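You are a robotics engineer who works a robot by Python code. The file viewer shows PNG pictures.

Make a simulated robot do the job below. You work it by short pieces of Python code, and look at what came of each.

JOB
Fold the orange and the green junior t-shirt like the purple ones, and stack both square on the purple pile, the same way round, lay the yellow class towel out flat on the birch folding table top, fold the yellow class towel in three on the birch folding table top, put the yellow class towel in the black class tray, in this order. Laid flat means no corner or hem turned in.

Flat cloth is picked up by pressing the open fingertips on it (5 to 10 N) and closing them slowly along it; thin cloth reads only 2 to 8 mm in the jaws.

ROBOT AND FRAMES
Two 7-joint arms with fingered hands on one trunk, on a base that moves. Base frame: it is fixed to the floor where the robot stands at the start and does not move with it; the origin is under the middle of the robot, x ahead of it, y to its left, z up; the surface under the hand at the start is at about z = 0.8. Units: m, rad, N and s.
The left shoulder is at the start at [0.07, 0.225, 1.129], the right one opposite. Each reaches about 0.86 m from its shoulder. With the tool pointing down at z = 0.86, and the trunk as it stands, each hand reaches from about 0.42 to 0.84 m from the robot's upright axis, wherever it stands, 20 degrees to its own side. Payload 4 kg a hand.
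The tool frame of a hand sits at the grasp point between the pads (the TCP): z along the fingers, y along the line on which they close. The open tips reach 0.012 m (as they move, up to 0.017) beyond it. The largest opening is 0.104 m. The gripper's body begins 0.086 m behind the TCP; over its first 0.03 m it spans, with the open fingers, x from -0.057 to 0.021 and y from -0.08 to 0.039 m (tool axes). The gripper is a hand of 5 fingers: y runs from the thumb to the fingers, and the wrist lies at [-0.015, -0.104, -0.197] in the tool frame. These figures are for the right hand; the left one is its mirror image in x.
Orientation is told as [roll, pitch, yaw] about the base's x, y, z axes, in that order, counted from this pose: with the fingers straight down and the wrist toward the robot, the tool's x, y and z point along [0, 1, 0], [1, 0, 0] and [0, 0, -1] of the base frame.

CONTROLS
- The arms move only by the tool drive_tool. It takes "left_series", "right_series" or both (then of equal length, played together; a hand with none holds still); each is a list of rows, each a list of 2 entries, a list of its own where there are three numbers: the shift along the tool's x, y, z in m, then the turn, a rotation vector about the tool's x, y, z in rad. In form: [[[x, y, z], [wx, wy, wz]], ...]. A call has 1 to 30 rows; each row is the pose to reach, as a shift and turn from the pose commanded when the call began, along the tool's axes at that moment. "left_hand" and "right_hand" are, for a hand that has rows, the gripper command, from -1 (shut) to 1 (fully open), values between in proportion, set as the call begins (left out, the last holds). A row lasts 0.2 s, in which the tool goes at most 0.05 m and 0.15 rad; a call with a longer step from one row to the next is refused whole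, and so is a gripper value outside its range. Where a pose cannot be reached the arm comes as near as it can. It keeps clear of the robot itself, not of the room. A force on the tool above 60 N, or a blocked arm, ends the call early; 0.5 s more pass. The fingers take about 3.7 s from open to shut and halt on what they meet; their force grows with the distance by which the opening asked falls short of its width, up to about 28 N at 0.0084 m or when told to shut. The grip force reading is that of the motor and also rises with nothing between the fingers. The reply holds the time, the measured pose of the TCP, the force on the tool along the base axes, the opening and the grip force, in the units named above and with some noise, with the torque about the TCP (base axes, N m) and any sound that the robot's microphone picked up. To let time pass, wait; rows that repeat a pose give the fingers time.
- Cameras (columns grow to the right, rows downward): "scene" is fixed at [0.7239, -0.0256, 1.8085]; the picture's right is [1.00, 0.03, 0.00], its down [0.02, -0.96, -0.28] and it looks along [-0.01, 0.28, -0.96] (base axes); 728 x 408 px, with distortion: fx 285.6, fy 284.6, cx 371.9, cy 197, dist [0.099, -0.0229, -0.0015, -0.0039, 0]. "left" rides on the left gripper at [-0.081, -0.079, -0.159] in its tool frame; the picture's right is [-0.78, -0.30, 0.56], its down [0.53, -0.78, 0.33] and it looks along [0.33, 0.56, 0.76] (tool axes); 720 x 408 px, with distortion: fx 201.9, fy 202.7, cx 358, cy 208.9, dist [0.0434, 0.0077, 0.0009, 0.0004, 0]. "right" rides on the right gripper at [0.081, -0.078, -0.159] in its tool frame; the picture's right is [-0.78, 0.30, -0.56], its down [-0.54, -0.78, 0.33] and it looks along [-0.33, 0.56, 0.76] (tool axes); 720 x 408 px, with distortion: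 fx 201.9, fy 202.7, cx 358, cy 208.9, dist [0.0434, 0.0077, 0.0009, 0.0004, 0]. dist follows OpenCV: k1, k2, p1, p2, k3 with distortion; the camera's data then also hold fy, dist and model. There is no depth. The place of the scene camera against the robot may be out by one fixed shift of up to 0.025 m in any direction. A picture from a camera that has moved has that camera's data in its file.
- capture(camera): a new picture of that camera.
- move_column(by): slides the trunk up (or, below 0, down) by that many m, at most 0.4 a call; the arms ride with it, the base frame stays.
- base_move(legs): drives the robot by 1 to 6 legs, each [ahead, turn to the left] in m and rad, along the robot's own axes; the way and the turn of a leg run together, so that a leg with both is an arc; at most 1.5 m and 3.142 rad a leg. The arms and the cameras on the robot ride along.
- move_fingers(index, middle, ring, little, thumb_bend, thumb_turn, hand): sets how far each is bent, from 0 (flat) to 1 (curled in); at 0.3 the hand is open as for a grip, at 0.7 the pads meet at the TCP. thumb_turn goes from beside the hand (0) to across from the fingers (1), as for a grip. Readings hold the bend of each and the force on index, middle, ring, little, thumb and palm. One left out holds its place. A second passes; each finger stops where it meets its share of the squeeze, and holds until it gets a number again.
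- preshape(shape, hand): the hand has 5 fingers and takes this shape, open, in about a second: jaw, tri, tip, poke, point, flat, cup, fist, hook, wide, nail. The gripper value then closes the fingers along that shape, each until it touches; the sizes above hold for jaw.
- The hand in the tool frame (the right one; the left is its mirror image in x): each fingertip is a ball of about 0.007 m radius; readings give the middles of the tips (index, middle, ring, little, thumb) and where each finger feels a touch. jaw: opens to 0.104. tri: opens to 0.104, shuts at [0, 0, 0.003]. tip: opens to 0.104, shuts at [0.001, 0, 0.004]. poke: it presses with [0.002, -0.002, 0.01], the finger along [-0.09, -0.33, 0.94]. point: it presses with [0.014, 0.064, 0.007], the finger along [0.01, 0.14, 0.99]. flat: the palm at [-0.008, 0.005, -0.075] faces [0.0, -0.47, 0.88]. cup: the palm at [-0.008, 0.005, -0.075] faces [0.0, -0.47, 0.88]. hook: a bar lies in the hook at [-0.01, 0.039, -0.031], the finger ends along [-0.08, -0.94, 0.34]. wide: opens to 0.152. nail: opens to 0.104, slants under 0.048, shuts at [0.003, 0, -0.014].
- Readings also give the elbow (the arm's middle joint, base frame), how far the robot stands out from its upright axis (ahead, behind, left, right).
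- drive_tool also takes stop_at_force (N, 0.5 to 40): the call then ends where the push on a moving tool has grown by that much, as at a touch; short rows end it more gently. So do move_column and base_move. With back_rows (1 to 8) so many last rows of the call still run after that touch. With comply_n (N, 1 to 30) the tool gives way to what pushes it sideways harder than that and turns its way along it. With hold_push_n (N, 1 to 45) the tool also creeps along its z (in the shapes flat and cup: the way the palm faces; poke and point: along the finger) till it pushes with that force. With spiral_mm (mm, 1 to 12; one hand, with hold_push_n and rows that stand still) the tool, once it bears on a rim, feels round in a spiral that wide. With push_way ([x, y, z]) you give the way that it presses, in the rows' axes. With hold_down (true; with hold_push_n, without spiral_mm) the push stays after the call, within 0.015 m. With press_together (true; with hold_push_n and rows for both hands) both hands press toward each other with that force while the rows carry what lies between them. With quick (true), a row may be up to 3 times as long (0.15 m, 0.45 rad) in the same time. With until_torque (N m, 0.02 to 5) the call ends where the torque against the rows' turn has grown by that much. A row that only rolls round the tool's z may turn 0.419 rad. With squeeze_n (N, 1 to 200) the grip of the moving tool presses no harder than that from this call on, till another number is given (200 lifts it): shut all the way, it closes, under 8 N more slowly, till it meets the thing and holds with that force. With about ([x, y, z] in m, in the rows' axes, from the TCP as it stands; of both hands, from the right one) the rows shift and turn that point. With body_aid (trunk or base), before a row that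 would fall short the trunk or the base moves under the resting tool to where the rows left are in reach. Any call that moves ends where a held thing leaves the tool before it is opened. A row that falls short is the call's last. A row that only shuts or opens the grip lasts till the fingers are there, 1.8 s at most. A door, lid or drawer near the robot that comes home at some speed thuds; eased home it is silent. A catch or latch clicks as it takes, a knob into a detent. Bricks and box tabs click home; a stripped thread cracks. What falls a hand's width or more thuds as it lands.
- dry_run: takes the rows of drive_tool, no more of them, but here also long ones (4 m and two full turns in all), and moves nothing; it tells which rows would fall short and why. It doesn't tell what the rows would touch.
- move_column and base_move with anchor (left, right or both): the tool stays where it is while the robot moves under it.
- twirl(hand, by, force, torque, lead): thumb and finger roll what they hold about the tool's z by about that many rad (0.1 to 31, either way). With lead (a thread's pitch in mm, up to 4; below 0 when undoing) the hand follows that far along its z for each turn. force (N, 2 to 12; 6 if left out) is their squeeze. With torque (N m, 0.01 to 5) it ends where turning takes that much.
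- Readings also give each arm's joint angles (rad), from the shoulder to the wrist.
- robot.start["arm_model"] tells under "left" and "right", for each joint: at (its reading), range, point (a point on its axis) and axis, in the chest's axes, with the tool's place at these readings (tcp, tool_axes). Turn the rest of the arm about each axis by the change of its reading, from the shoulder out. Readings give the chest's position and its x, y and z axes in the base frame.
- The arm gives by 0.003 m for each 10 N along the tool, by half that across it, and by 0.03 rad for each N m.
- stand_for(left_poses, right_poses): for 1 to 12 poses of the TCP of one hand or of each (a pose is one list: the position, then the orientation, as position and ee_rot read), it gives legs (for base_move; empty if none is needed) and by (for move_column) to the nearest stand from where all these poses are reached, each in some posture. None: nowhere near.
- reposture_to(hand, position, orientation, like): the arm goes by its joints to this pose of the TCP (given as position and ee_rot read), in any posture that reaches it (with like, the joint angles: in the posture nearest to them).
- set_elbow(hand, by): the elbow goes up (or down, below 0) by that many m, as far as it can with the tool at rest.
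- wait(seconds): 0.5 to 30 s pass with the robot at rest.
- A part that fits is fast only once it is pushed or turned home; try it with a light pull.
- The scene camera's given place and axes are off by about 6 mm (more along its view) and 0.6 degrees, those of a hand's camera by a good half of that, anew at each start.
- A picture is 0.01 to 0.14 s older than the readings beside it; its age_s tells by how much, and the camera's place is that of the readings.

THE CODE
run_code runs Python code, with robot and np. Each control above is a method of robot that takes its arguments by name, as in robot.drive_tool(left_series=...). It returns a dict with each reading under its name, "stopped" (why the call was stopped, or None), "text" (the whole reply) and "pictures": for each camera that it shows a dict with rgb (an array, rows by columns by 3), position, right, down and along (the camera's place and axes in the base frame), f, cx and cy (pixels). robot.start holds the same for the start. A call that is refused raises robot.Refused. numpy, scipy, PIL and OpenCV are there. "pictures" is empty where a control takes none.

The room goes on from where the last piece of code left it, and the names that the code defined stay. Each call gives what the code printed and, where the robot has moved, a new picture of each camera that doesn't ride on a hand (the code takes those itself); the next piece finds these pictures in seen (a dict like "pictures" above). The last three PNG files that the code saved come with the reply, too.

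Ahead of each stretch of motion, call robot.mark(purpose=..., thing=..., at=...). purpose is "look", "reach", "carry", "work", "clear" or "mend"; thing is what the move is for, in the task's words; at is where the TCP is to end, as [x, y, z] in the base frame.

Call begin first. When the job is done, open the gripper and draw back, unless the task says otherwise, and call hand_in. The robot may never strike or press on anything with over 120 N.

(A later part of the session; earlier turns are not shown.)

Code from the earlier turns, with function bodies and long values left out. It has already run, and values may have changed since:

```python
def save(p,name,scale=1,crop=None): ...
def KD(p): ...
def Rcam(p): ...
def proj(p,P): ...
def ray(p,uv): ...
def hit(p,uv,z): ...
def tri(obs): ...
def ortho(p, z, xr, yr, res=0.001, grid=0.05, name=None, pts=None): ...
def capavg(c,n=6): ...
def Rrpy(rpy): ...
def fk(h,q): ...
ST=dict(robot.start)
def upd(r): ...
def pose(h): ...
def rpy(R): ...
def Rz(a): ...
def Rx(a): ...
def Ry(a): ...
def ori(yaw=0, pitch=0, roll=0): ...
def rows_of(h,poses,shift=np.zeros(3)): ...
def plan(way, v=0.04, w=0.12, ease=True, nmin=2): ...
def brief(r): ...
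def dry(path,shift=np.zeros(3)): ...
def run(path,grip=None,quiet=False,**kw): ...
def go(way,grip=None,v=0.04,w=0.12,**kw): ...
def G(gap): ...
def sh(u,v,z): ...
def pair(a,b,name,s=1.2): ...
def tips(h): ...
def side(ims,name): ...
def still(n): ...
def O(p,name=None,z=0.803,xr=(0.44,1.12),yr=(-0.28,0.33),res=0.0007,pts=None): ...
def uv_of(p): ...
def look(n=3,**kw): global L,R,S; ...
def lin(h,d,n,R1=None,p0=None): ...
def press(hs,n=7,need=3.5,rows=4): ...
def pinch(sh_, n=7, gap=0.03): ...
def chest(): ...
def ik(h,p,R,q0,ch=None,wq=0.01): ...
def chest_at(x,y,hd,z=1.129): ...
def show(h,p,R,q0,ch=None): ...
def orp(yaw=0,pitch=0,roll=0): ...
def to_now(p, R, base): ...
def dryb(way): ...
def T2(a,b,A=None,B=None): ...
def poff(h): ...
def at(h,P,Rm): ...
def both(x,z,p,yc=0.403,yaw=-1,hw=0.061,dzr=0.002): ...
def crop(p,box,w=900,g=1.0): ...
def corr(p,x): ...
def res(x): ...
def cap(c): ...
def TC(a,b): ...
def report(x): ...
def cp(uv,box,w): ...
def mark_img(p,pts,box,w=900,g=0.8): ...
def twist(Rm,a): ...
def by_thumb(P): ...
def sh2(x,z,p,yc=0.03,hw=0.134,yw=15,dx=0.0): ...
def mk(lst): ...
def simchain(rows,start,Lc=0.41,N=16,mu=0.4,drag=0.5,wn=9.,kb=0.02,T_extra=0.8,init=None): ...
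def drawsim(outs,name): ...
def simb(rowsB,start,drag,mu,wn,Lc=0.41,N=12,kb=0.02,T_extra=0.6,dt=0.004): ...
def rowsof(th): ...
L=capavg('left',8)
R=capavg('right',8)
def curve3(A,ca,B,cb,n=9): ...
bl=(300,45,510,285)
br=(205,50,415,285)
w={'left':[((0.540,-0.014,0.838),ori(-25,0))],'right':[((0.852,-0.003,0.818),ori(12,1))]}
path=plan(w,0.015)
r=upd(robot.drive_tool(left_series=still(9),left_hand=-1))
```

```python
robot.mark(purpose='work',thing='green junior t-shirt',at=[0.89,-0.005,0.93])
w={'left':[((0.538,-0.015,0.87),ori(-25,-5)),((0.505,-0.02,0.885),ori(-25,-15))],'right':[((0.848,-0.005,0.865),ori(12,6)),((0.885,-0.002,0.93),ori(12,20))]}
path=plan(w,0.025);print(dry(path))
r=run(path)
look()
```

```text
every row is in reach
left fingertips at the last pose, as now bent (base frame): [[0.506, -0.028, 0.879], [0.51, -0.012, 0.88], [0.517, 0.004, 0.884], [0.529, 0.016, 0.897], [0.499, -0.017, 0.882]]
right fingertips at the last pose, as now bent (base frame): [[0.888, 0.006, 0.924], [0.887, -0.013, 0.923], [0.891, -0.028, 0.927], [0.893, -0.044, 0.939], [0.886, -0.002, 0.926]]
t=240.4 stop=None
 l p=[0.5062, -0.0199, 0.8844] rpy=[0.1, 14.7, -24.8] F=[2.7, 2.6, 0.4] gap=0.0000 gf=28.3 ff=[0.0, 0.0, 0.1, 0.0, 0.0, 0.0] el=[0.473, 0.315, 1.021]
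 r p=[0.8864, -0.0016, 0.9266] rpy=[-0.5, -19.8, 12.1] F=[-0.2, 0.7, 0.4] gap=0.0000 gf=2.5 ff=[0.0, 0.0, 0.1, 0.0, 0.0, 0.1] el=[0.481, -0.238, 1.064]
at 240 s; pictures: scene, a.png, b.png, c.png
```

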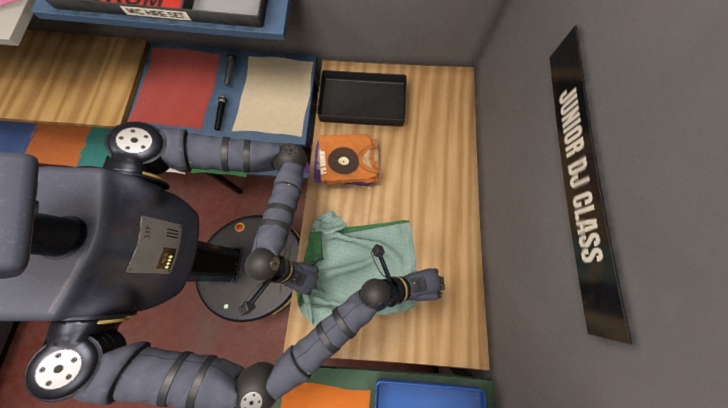

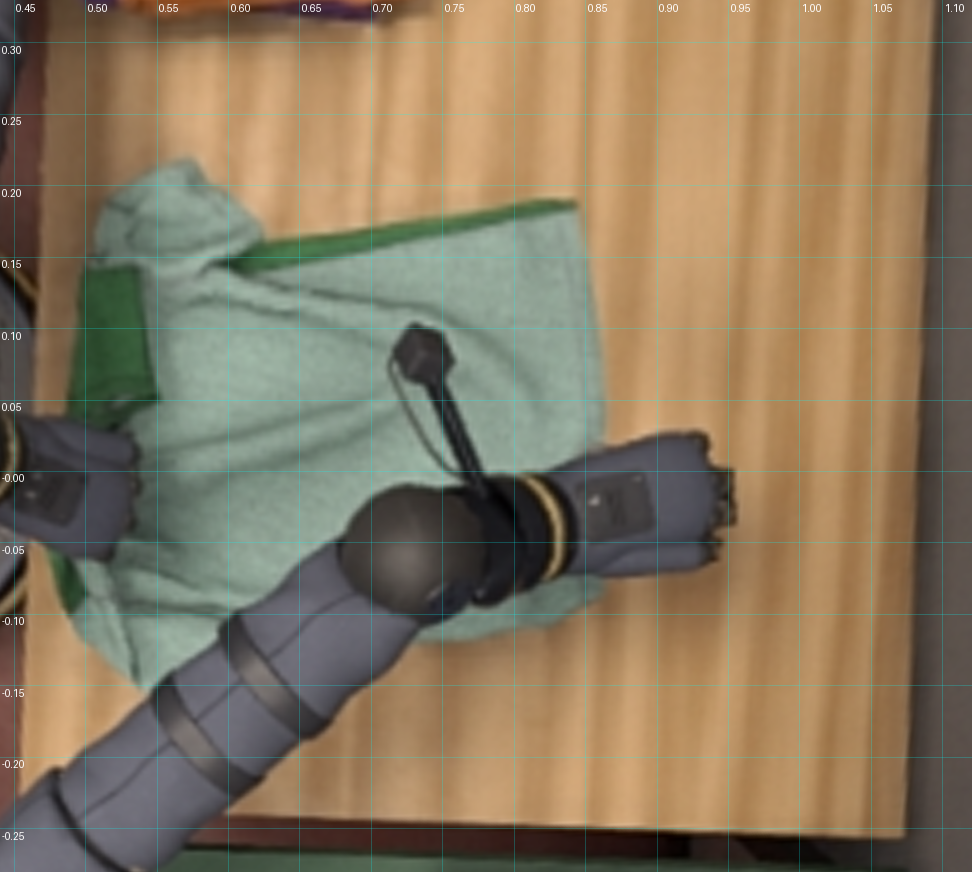

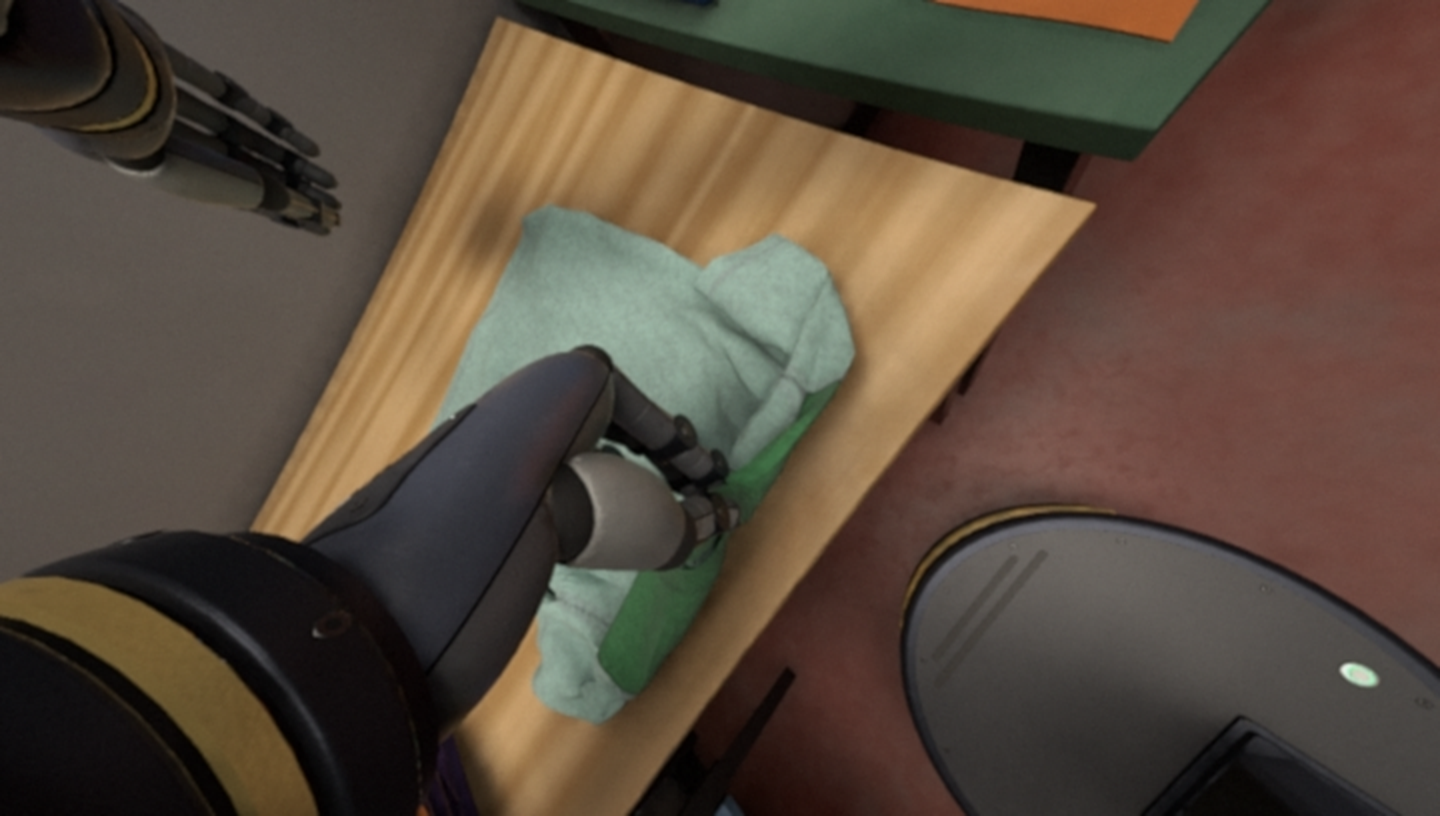

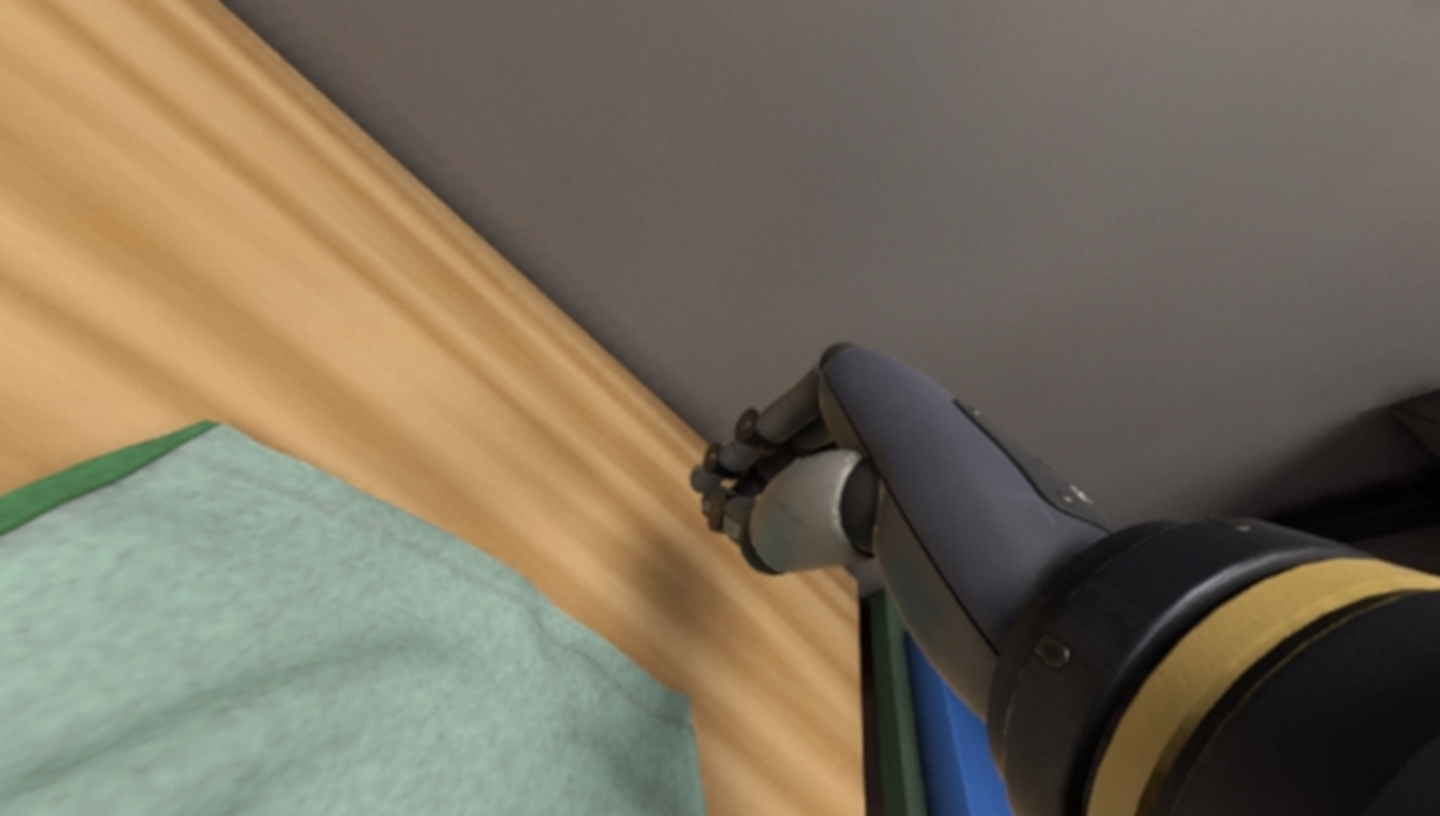

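```python
p,Rm=pose('right');print(np.round((tips('right')-p)@Rm,4))
R=capavg('right',6);L=capavg('left',6)
O(R,'a.png',0.81,(0.72,0.95),(-0.15,0.22),0.0004)
O(L,'b.png',0.81,(0.62,0.95),(-0.18,0.10),0.0004)
print(ST['right_mean force'] if 'right_mean force' in ST else None)
```

```text
[[ 0.0085  0.0047  0.005 ]
 [-0.0124  0.0008  0.0037]
 [-0.0273  0.0037 -0.0001]
 [-0.0413  0.0067 -0.0128]
 [-0.0003 -0.0033  0.    ]]
[-1.27, 0.62, 7.33]
at 240 s; pictures: a.png, b.png
```

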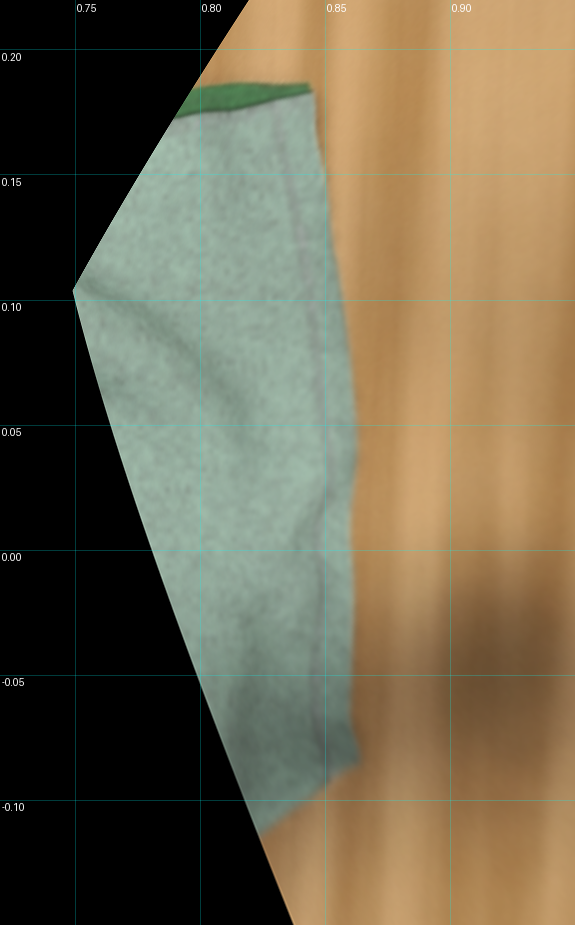

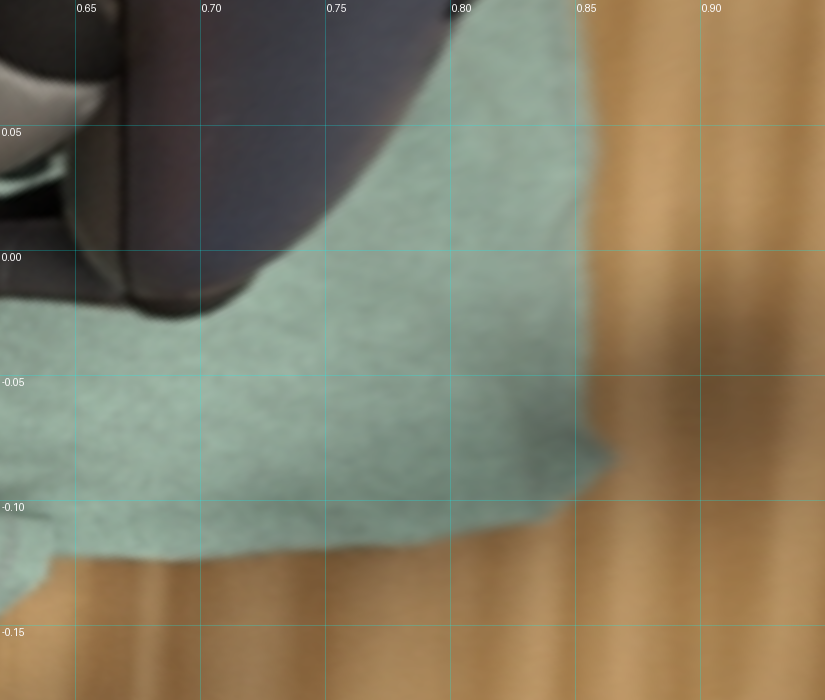

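```python
robot.mark(purpose='mend',thing='green junior t-shirt',at=[0.825,0.0,0.814])
w={'right':[((0.84,0.002,0.86),ori(6,5)),((0.825,0.003,0.818),ori(4,0))]}
path=plan(w,0.022);print(len(path['right']))
r=run(path,{'right':G(0.036)})
print(tips('right'))
press(['right'],n=8,need=4.5)
pinch({'right':0.0},n=8,gap=0.036)
p,Rm=pose('right');print(np.round((tips('right')-p)@Rm,4))
R=capavg('right',3);crop(R,(260,150,480,330),900).save('c.png')
```

```text
8
t=242.4 stop=None
 l p=[0.5063, -0.02, 0.8843] rpy=[0.1, 14.6, -24.9] F=[2.7, 2.6, 0.4] gap=0.0000 gf=28.3 ff=[0.0, 0.0, 0.1, 0.0, 0.1, 0.1] el=[0.473, 0.315, 1.021]
 r p=[0.8249, 0.0026, 0.8179] rpy=[0.3, 0.0, 4.2] F=[-1.5, 0.1, 0.3] gap=0.0369 gf=0.1 ff=[0.1, 0.0, 0.1, 0.0, 0.1, 0.0] el=[0.478, -0.213, 1.035]
[[ 0.84930202  0.01031875  0.81422955]
 [ 0.85037894 -0.00714951  0.81424205]
 [ 0.85191945 -0.02410159  0.818057  ]
 [ 0.85519491 -0.03735633  0.82968985]
 [ 0.79854726  0.00098967  0.81470154]]
t=243.7 stop=None
 l p=[0.5056, -0.0199, 0.8846] rpy=[0.1, 14.6, -24.9] F=[2.8, 2.5, 0.3] gap=0.0000 gf=27.9 ff=[0.1, 0.0, 0.0, 0.1, 0.0, 0.0] el=[0.473, 0.315, 1.021]
 r p=[0.8246, 0.0033, 0.8131] rpy=[0.4, 0.0, 4.3] F=[-0.8, -1.0, 7.9] gap=0.0351 gf=0.1 ff=[0.0, 0.0, 0.0, 0.0, 0.0, 0.0] el=[0.478, -0.211, 1.033]
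t=247.1 stop=None
 l p=[0.5053, -0.0199, 0.8848] rpy=[0.1, 14.6, -24.9] F=[3.0, 2.4, 0.2] gap=0.0000 gf=27.8 ff=[0.0, 0.0, 0.1, 0.0, 0.0, 0.0] el=[0.473, 0.315, 1.021]
 r p=[0.8241, 0.0043, 0.813] rpy=[0.4, -0.2, 4.3] F=[-1.6, 1.3, 8.2] gap=0.0000 gf=28.2 ff=[0.1, 0.0, 0.0, 0.0, 0.0, 0.0] el=[0.478, -0.211, 1.032]
[[ 0.0063  0.005   0.0051]
 [-0.0143  0.0033  0.0039]
 [-0.0264 -0.0004 -0.0006]
 [-0.0424  0.0018 -0.0119]
 [-0.0004 -0.0104  0.0032]]
at 247 s; pictures: scene, c.png
```

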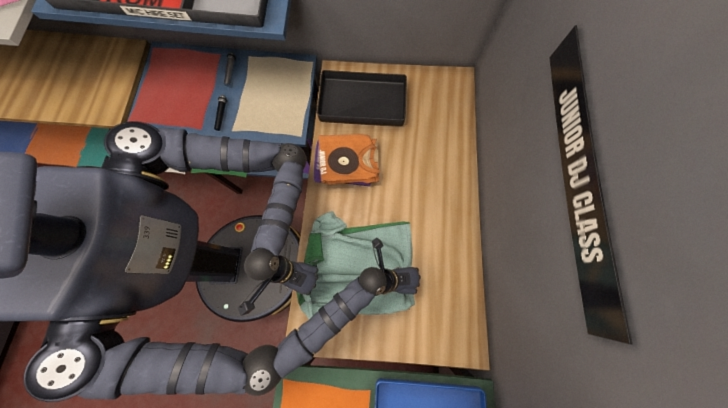

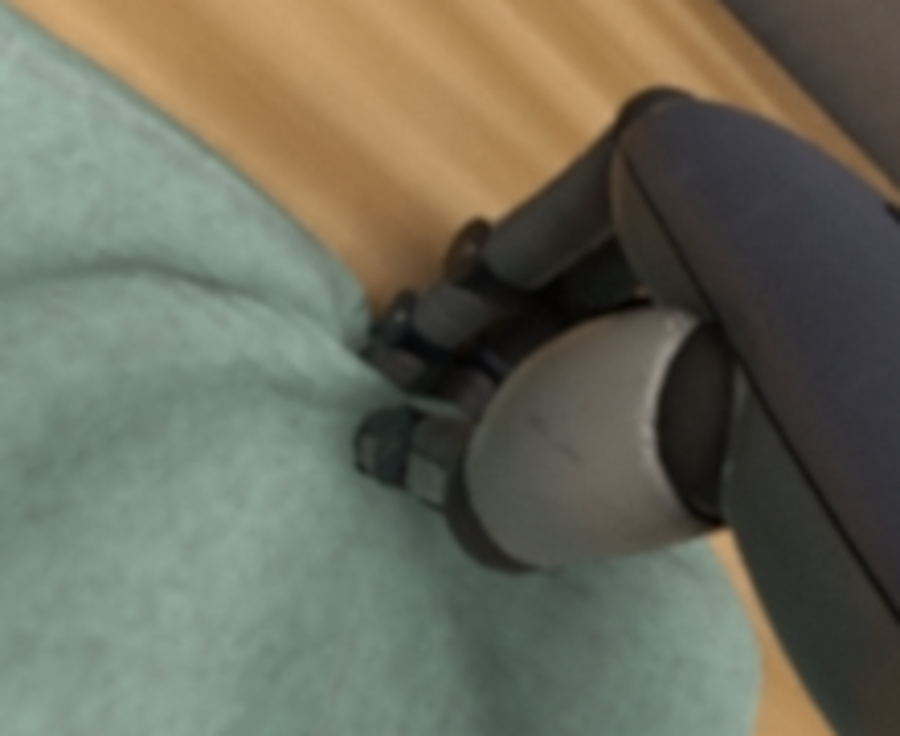

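```python
robot.mark(purpose='work',thing='green junior t-shirt',at=[0.875,0.0,0.925])
w={'right':[((0.835,0.003,0.86),ori(6,6)),((0.875,0.0,0.925),ori(10,20))]}
r=go(w,v=0.025)
look()
```

```text
t=249.0 stop=None
 l p=[0.5084, -0.0197, 0.8853] rpy=[0.2, 14.3, -24.7] F=[7.2, 1.9, 0.5] gap=0.0000 gf=27.8 ff=[0.1, 0.0, 0.1, 0.1, 0.0, 0.1] el=[0.474, 0.315, 1.022]
 r p=[0.8743, -0.0005, 0.9203] rpy=[0.0, -19.4, 9.7] F=[-6.5, 1.3, -0.3] gap=0.0000 gf=27.9 ff=[0.0, 0.0, 0.1, 0.0, 0.1, 0.1] el=[0.479, -0.244, 1.059]
at 250 s; pictures: scene, a.png, b.png, c.png
```

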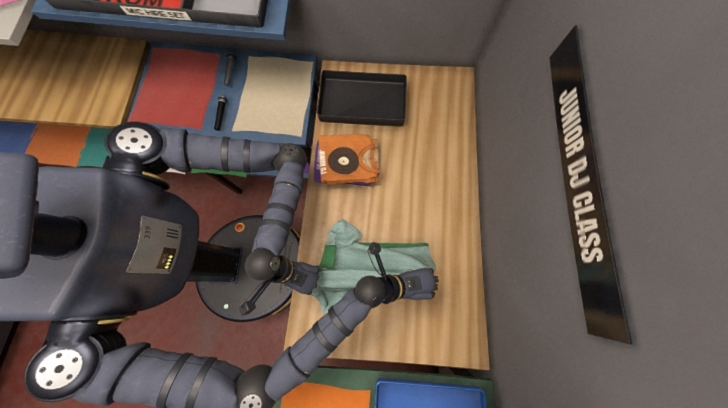

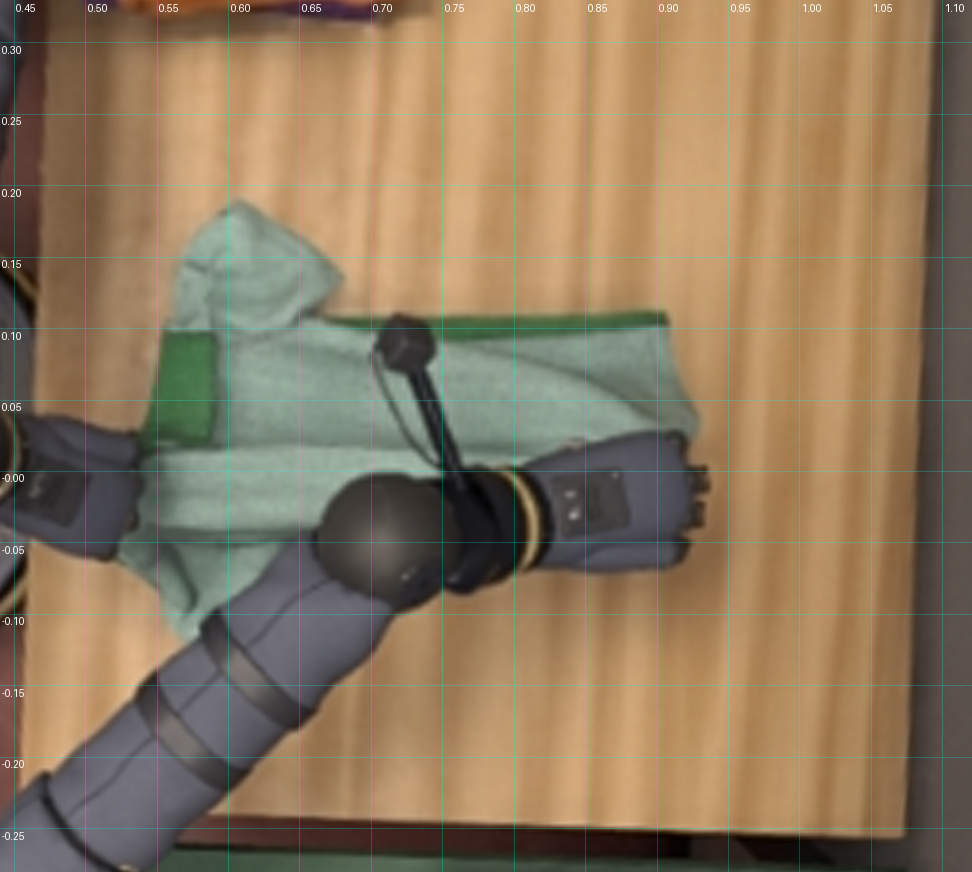

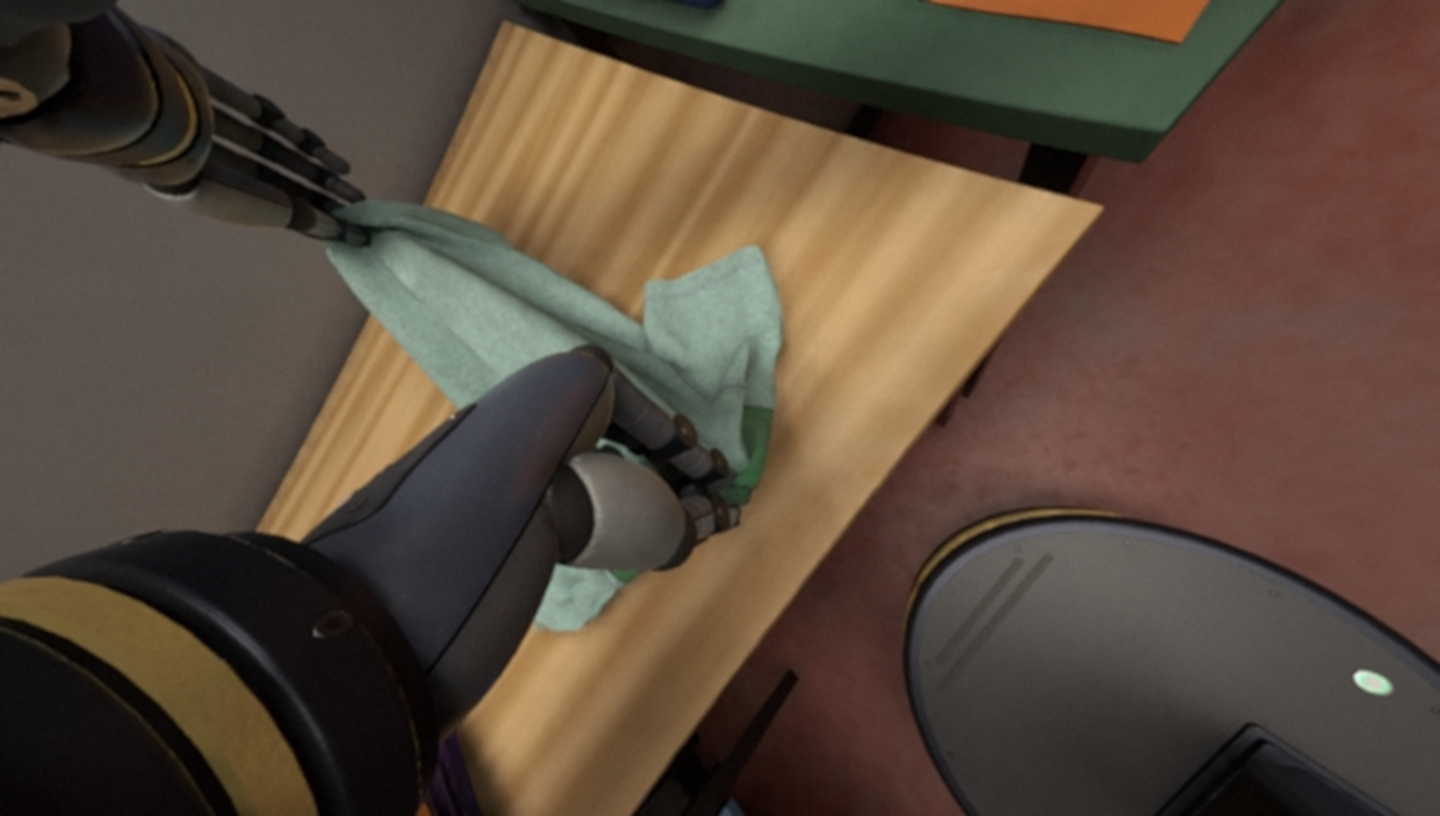

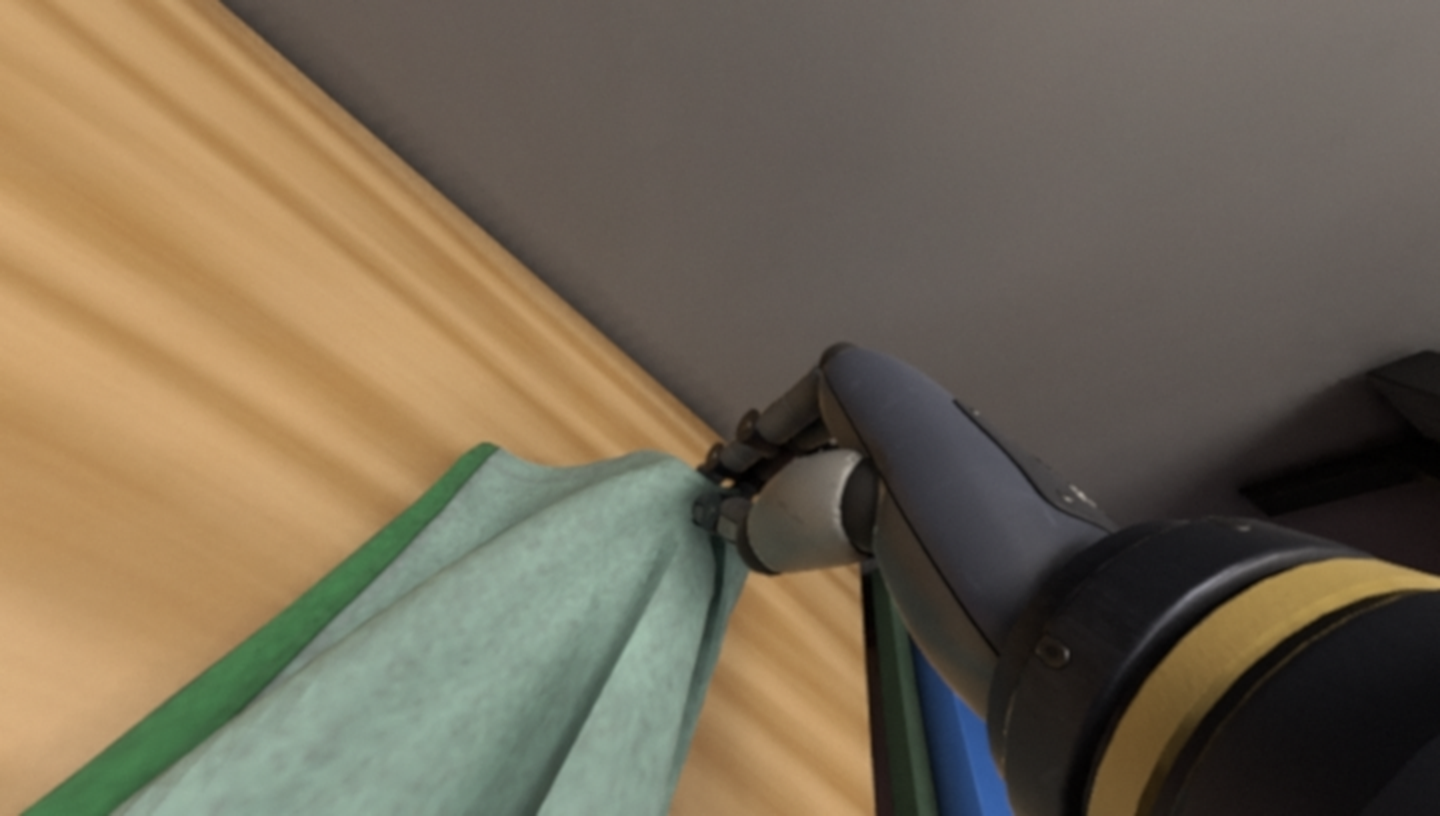

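```python
print(hit(R,(490/2,445/2),0.806), hit(R,(400/2,540/2),0.808))
def d1(h,p,Rm): 
    t=dry({h:[(np.array(p,float),Rm)]}).split('\n')[0]; return 'ok' if t.startswith('every') else t[30:170]
for x in (0.885,0.85):
  for yaw in (-30,-50,-70):
    for roll in (0,15):
        print(x,yaw,roll,d1('left',(x,0.10,0.815),ori(yaw,0,roll)))
print(np.round(ori(-50,0,15),2))
for p in (20,30,40): print(p,d1('left',(0.91,0.19,0.822),ori(-20,p)),d1('right',(0.91,-0.13,0.822),ori(20,p)))
for p in (30,45,60): print(p,d1('left',(0.50,0.19,1.29),ori(-30,p)),d1('right',(0.50,-0.13,1.29),ori(30,p)))
```

```text
[[0.90573151 0.1068302  0.806     ]] [[0.83381984 0.09895209 0.808     ]]
0.885 -30 0 w 1 (row 1: the arm is stretched; short by 0.023 m and 0.017 rad; no clear posture reaches the last pose from here; it does with the base 0.
0.885 -30 15 w 1 (row 1: the arm is stretched; short by 0.005 m and 0.0 rad; the last pose is in reach with the trunk moved by -0.05 m; with body_aid the
0.885 -50 0 w 1 (row 1: the arm is stretched; short by 0.047 m and 0.052 rad; no clear posture reaches the last pose from here; it does with the base 0.
0.885 -50 15 w 1 (row 1: the arm is stretched; short by 0.011 m and 0.017 rad; the last pose is in reach with the trunk moved by -0.05 m; with body_aid t
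0.885 -70 0 w 1 (row 1: the arm is stretched; short by 0.073 m and 0.14 rad; no clear posture reaches the last pose from here; it does with the base 0.2
0.885 -70 15 w 1 (row 1: the arm is stretched; short by 0.032 m and 0.07 rad; no clear posture reaches the last pose from here; it does with the base 0.1
0.85 -30 0 ok
0.85 -30 15 ok
0.85 -50 0 w 1 (row 1: the arm is stretched; short by 0.008 m and 0.017 rad; the last pose is in reach with the trunk moved by -0.05 m; with body_aid t
0.85 -50 15 ok
0.85 -70 0 w 1 (row 1: the arm is stretched; short by 0.039 m and 0.087 rad; no clear posture reaches the last pose from here; it does with the base 0.
0.85 -70 15 ok
[[ 0.74  0.64  0.2 ]
 [ 0.62 -0.77  0.17]
 [ 0.26  0.   -0.97]]
20 ok ok
30 ok ok
40 ok ok
30 ok ok
45 ok ok
60 w 1 (row 1: joint 4 at its end (1 is at the shoulder); short by 0.205 m and 0.593 rad; the last pose is in reach with the trunk moved by -0. ok
at 250 s; pictures: scene
```

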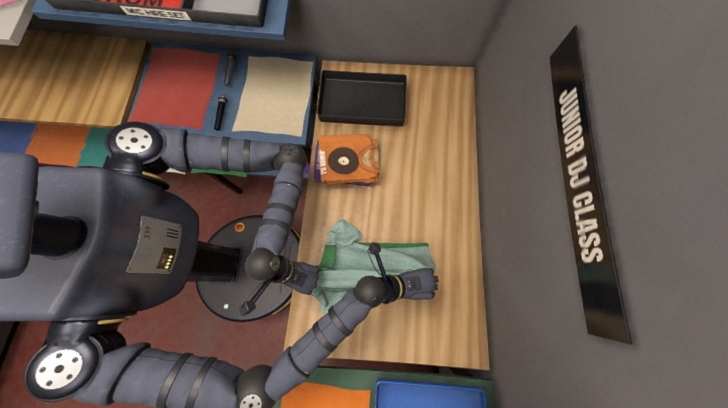

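```python
robot.mark(purpose='work',thing='green junior t-shirt',at=[0.48,-0.02,0.84])
w={'left':[((0.475,-0.025,0.845),ori(-28,-15))],'right':[((0.828,-0.045,0.86),ori(32,15))]}
path=plan(w,0.025);print(dry(path))
r=run(path,quiet=True)
robot.mark(purpose='reach',thing='green junior t-shirt',at=[0.84,0.09,0.815])
p0=pose('left')
w={'left':[((0.475,-0.02,0.875),ori(-28,-12)),((0.56,0.08,0.93),ori(-28,0)),((0.76,0.13,0.91),ori(-22,5)),((0.82,0.115,0.87),ori(-18,3))]}
path=plan(w,0.04);path={'left':[p0]*3+path['left']};print(dry(path))
r=run(path,{'left':G(0.036)})
look()
O(L,'b.png',0.808,(0.72,0.95),(-0.02,0.2),0.0003,pts=None)
print(tips('left'))
```

```text
every row is in reach
left fingertips at the last pose, as now bent (base frame): [[0.472, -0.033, 0.838], [0.476, -0.018, 0.84], [0.485, -0.002, 0.844], [0.497, 0.01, 0.856], [0.466, -0.023, 0.843]]
right fingertips at the last pose, as now bent (base frame): [[0.832, -0.036, 0.857], [0.837, -0.054, 0.856], [0.844, -0.068, 0.86], [0.851, -0.082, 0.872], [0.823, -0.048, 0.855]]
every row is in reach
left fingertips at the last pose, as now bent (base frame): [[0.822, 0.104, 0.864], [0.824, 0.12, 0.864], [0.828, 0.138, 0.867], [0.834, 0.152, 0.882], [0.814, 0.114, 0.865]]
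t=256.2 stop=None
 l p=[0.8196, 0.1124, 0.8684] rpy=[-0.1, -2.7, -18.4] F=[0.8, 0.7, 2.0] gap=0.0377 gf=0.2 ff=[0.0, 0.1, 0.0, 0.0, 0.0, 0.0] el=[0.472, 0.353, 1.036]
 r p=[0.8302, -0.0457, 0.86] rpy=[-0.3, -15.6, 32.0] F=[-0.6, 0.3, 2.0] gap=0.0000 gf=28.4 ff=[0.0, 0.0, 0.0, 0.1, 0.1, 0.1] el=[0.45, -0.312, 1.041]
[[0.84179992 0.09942482 0.86558958]
 [0.84651947 0.11513749 0.86513377]
 [0.85164603 0.13051335 0.86910638]
 [0.85874241 0.14493726 0.88229167]
 [0.79532509 0.12046276 0.86309238]]
at 256 s; pictures: scene, a.png, c.png, b.png
```

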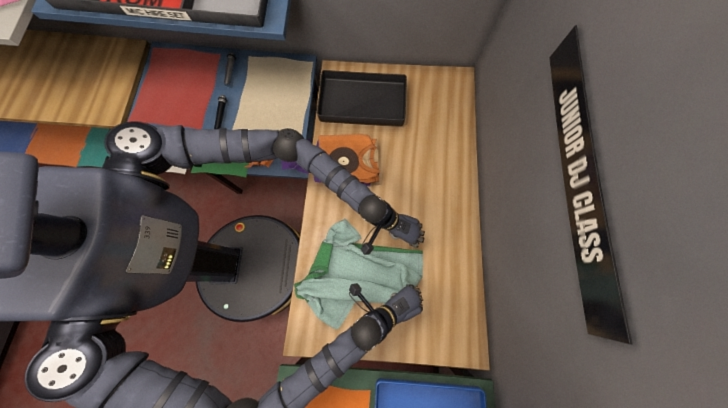

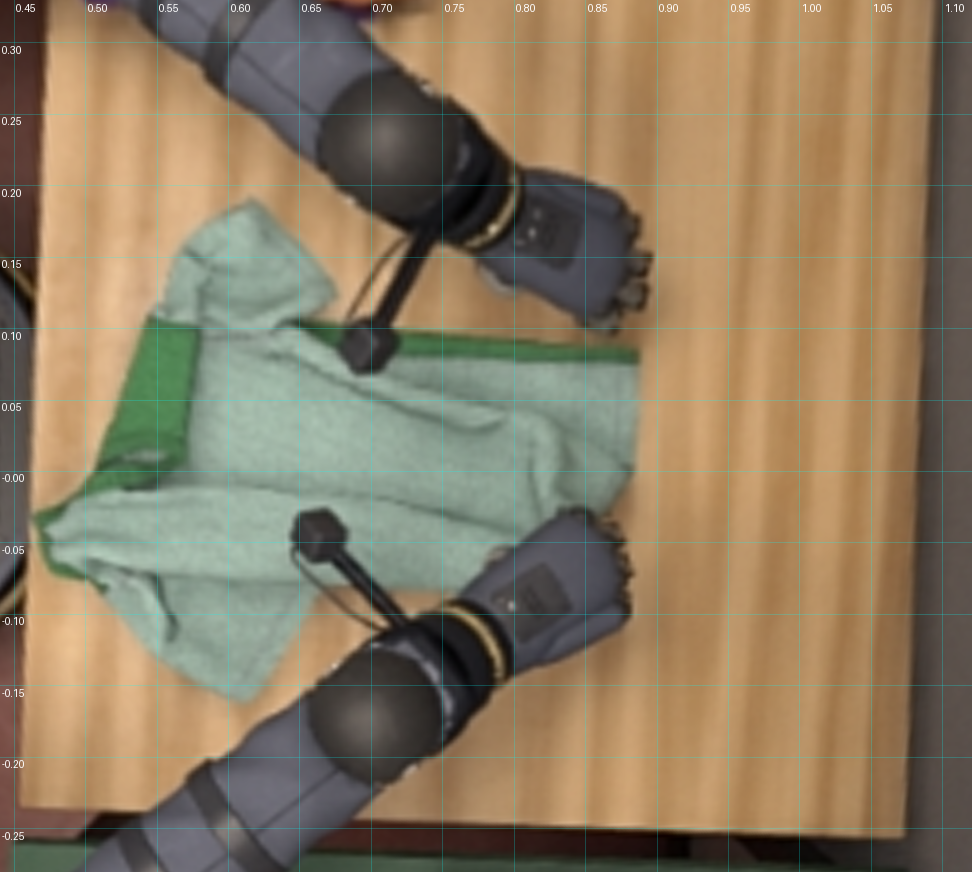

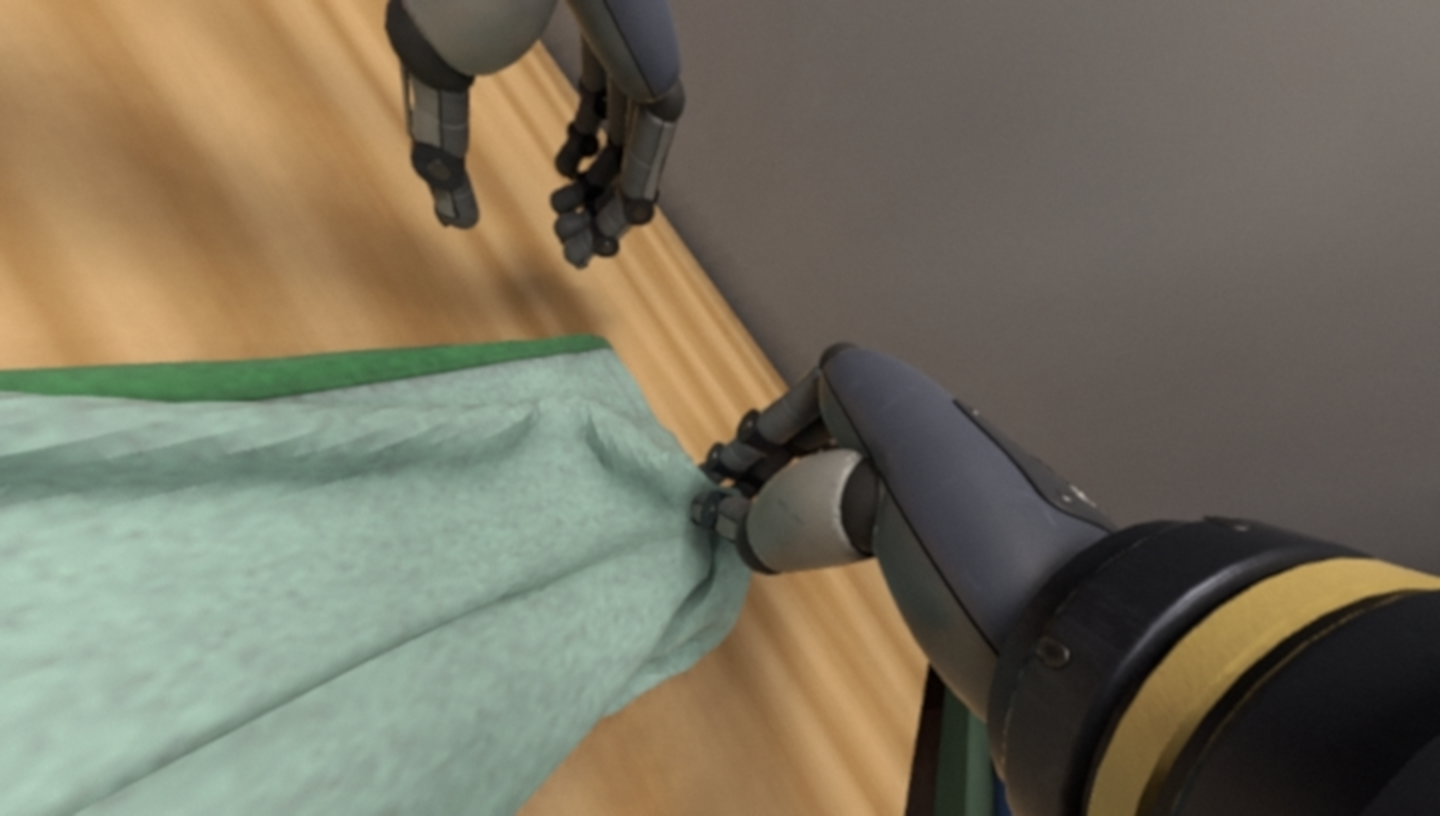

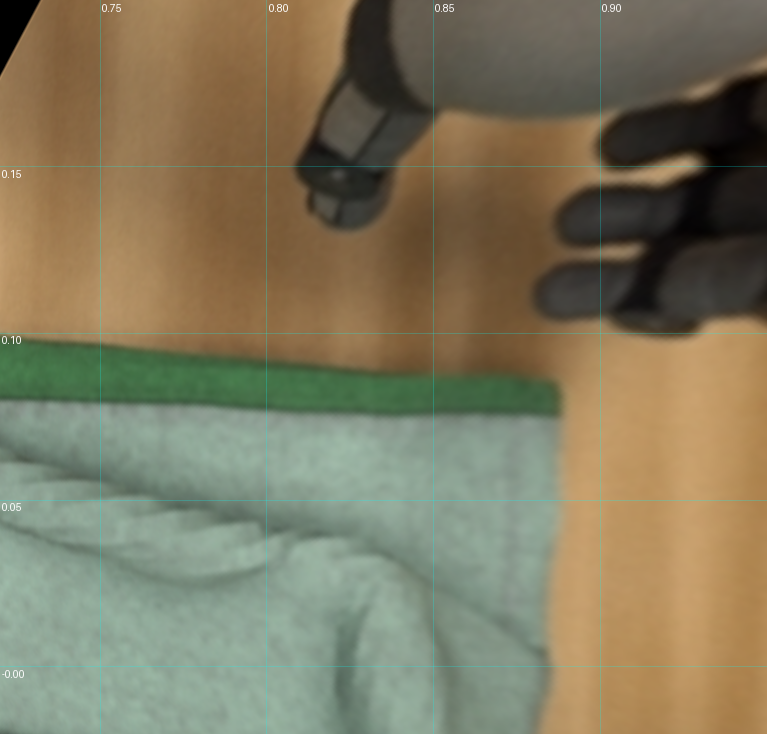

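```python
def tl(h):
    p,Rm=pose(h);return np.round((tips(h)-p)@Rm,4)[[0,1,4]].tolist()
w={'left':[((0.85,0.075,0.84),ori(-12,1,-3)),((0.853,0.069,0.817),ori(-12,1,-3))]}
path=plan(w,0.02);t=dry(path);print(t)
if t.startswith('every'):
    robot.mark(purpose='reach',thing='green junior t-shirt',at=[0.853,0.069,0.813])
    r=run(path,quiet=True)
    press(['left'],n=8,need=4.5)
    pinch({'left':0.0},n=8,gap=0.036)
    print(tl('left'))
    L=capavg('left',3);crop(L,(240,150,460,330),900).save('b.png')
```

```text
every row is in reach
left fingertips at the last pose, as now bent (base frame): [[0.876, 0.058, 0.814], [0.88, 0.074, 0.813], [0.883, 0.09, 0.816], [0.889, 0.106, 0.827], [0.828, 0.074, 0.813]]
t=259.3 stop=None
 l p=[0.8533, 0.0689, 0.8136] rpy=[-2.5, -1.2, -12.1] F=[0.2, 0.5, 6.4] gap=0.0364 gf=0.0 ff=[0.1, 0.0, 0.0, 0.1, 0.0, 0.0] el=[0.479, 0.259, 1.034]
 r p=[0.8296, -0.0457, 0.8605] rpy=[-0.3, -15.6, 32.0] F=[-0.6, 0.4, 1.7] gap=0.0000 gf=27.6 ff=[0.1, 0.0, 0.0, 0.0, 0.1, 0.0] el=[0.45, -0.312, 1.041]
t=262.8 stop=None
 l p=[0.8531, 0.0679, 0.8134] rpy=[-2.6, -1.3, -12.1] F=[0.6, 1.5, 7.7] gap=0.0000 gf=28.3 ff=[0.1, 0.0, 0.0, 0.0, 0.0, 0.1] el=[0.479, 0.258, 1.034]
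 r p=[0.8292, -0.0457, 0.8609] rpy=[-0.3, -15.6, 32.0] F=[-0.2, -0.3, 1.4] gap=0.0000 gf=27.8 ff=[0.1, 0.0, 0.1, 0.0, 0.0, 0.1] el=[0.45, -0.312, 1.041]
[[-0.0073, 0.0036, 0.0048], [0.0122, 0.0028, 0.0034], [-0.0, -0.0096, 0.0032]]
at 263 s; pictures: scene, b.png
```

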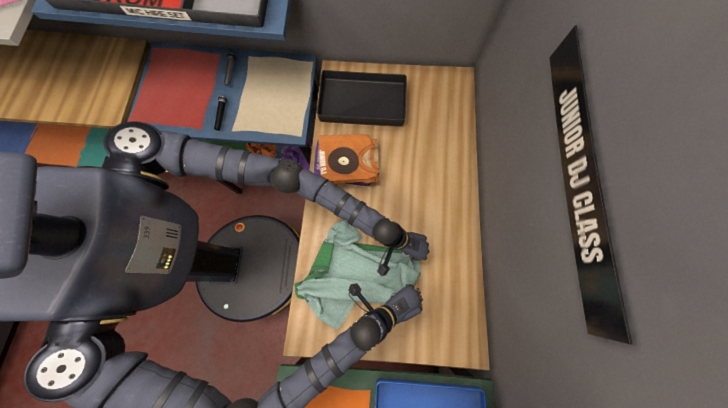

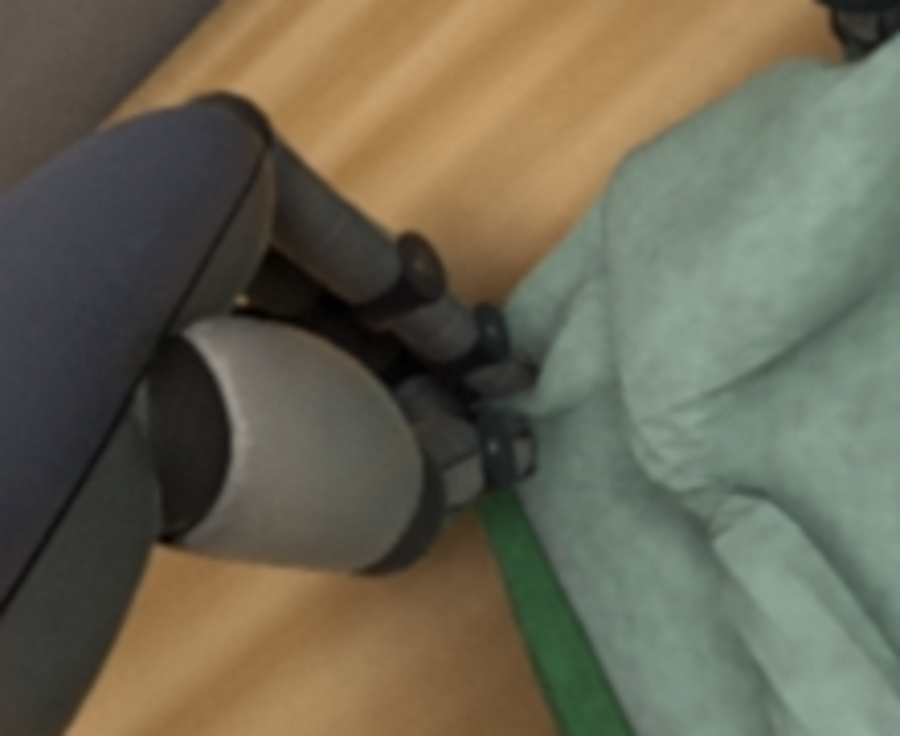

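```python
robot.mark(purpose='work',thing='green junior t-shirt',at=[0.82,0.08,1.0])
w={'left':[((0.85,0.075,0.86),ori(-15,6,-3)),((0.82,0.08,1.0),ori(-22,22,-5))],'right':[((0.835,-0.06,0.885),ori(30,16)),((0.82,-0.08,1.0),ori(25,22,5))]}
path=plan(w,0.035);print(dry(path))
r=run(path)
look()
```

```text
every row is in reach
left fingertips at the last pose, as now bent (base frame): [[0.823, 0.072, 0.992], [0.829, 0.092, 0.991], [0.831, 0.106, 0.992], [0.836, 0.122, 1.003], [0.813, 0.084, 0.988]]
right fingertips at the last pose, as now bent (base frame): [[0.825, -0.07, 0.997], [0.828, -0.088, 0.995], [0.833, -0.103, 0.997], [0.838, -0.119, 1.008], [0.814, -0.08, 0.994]]
t=265.0 stop=None
 l p=[0.8206, 0.0816, 0.9946] rpy=[-5.4, -21.7, -21.7] F=[-0.3, 1.2, -0.1] gap=0.0000 gf=27.8 ff=[0.0, 0.1, 0.0, 0.0, 0.0, 0.0] el=[0.465, 0.386, 1.048]
 r p=[0.8214, -0.0794, 0.9988] rpy=[4.8, -21.6, 25.2] F=[1.0, 2.1, -0.1] gap=0.0000 gf=27.8 ff=[0.0, 0.1, 0.1, 0.0, 0.0, 0.0] el=[0.433, -0.358, 1.088]
at 266 s; pictures: scene, a.png, b.png, c.png
```

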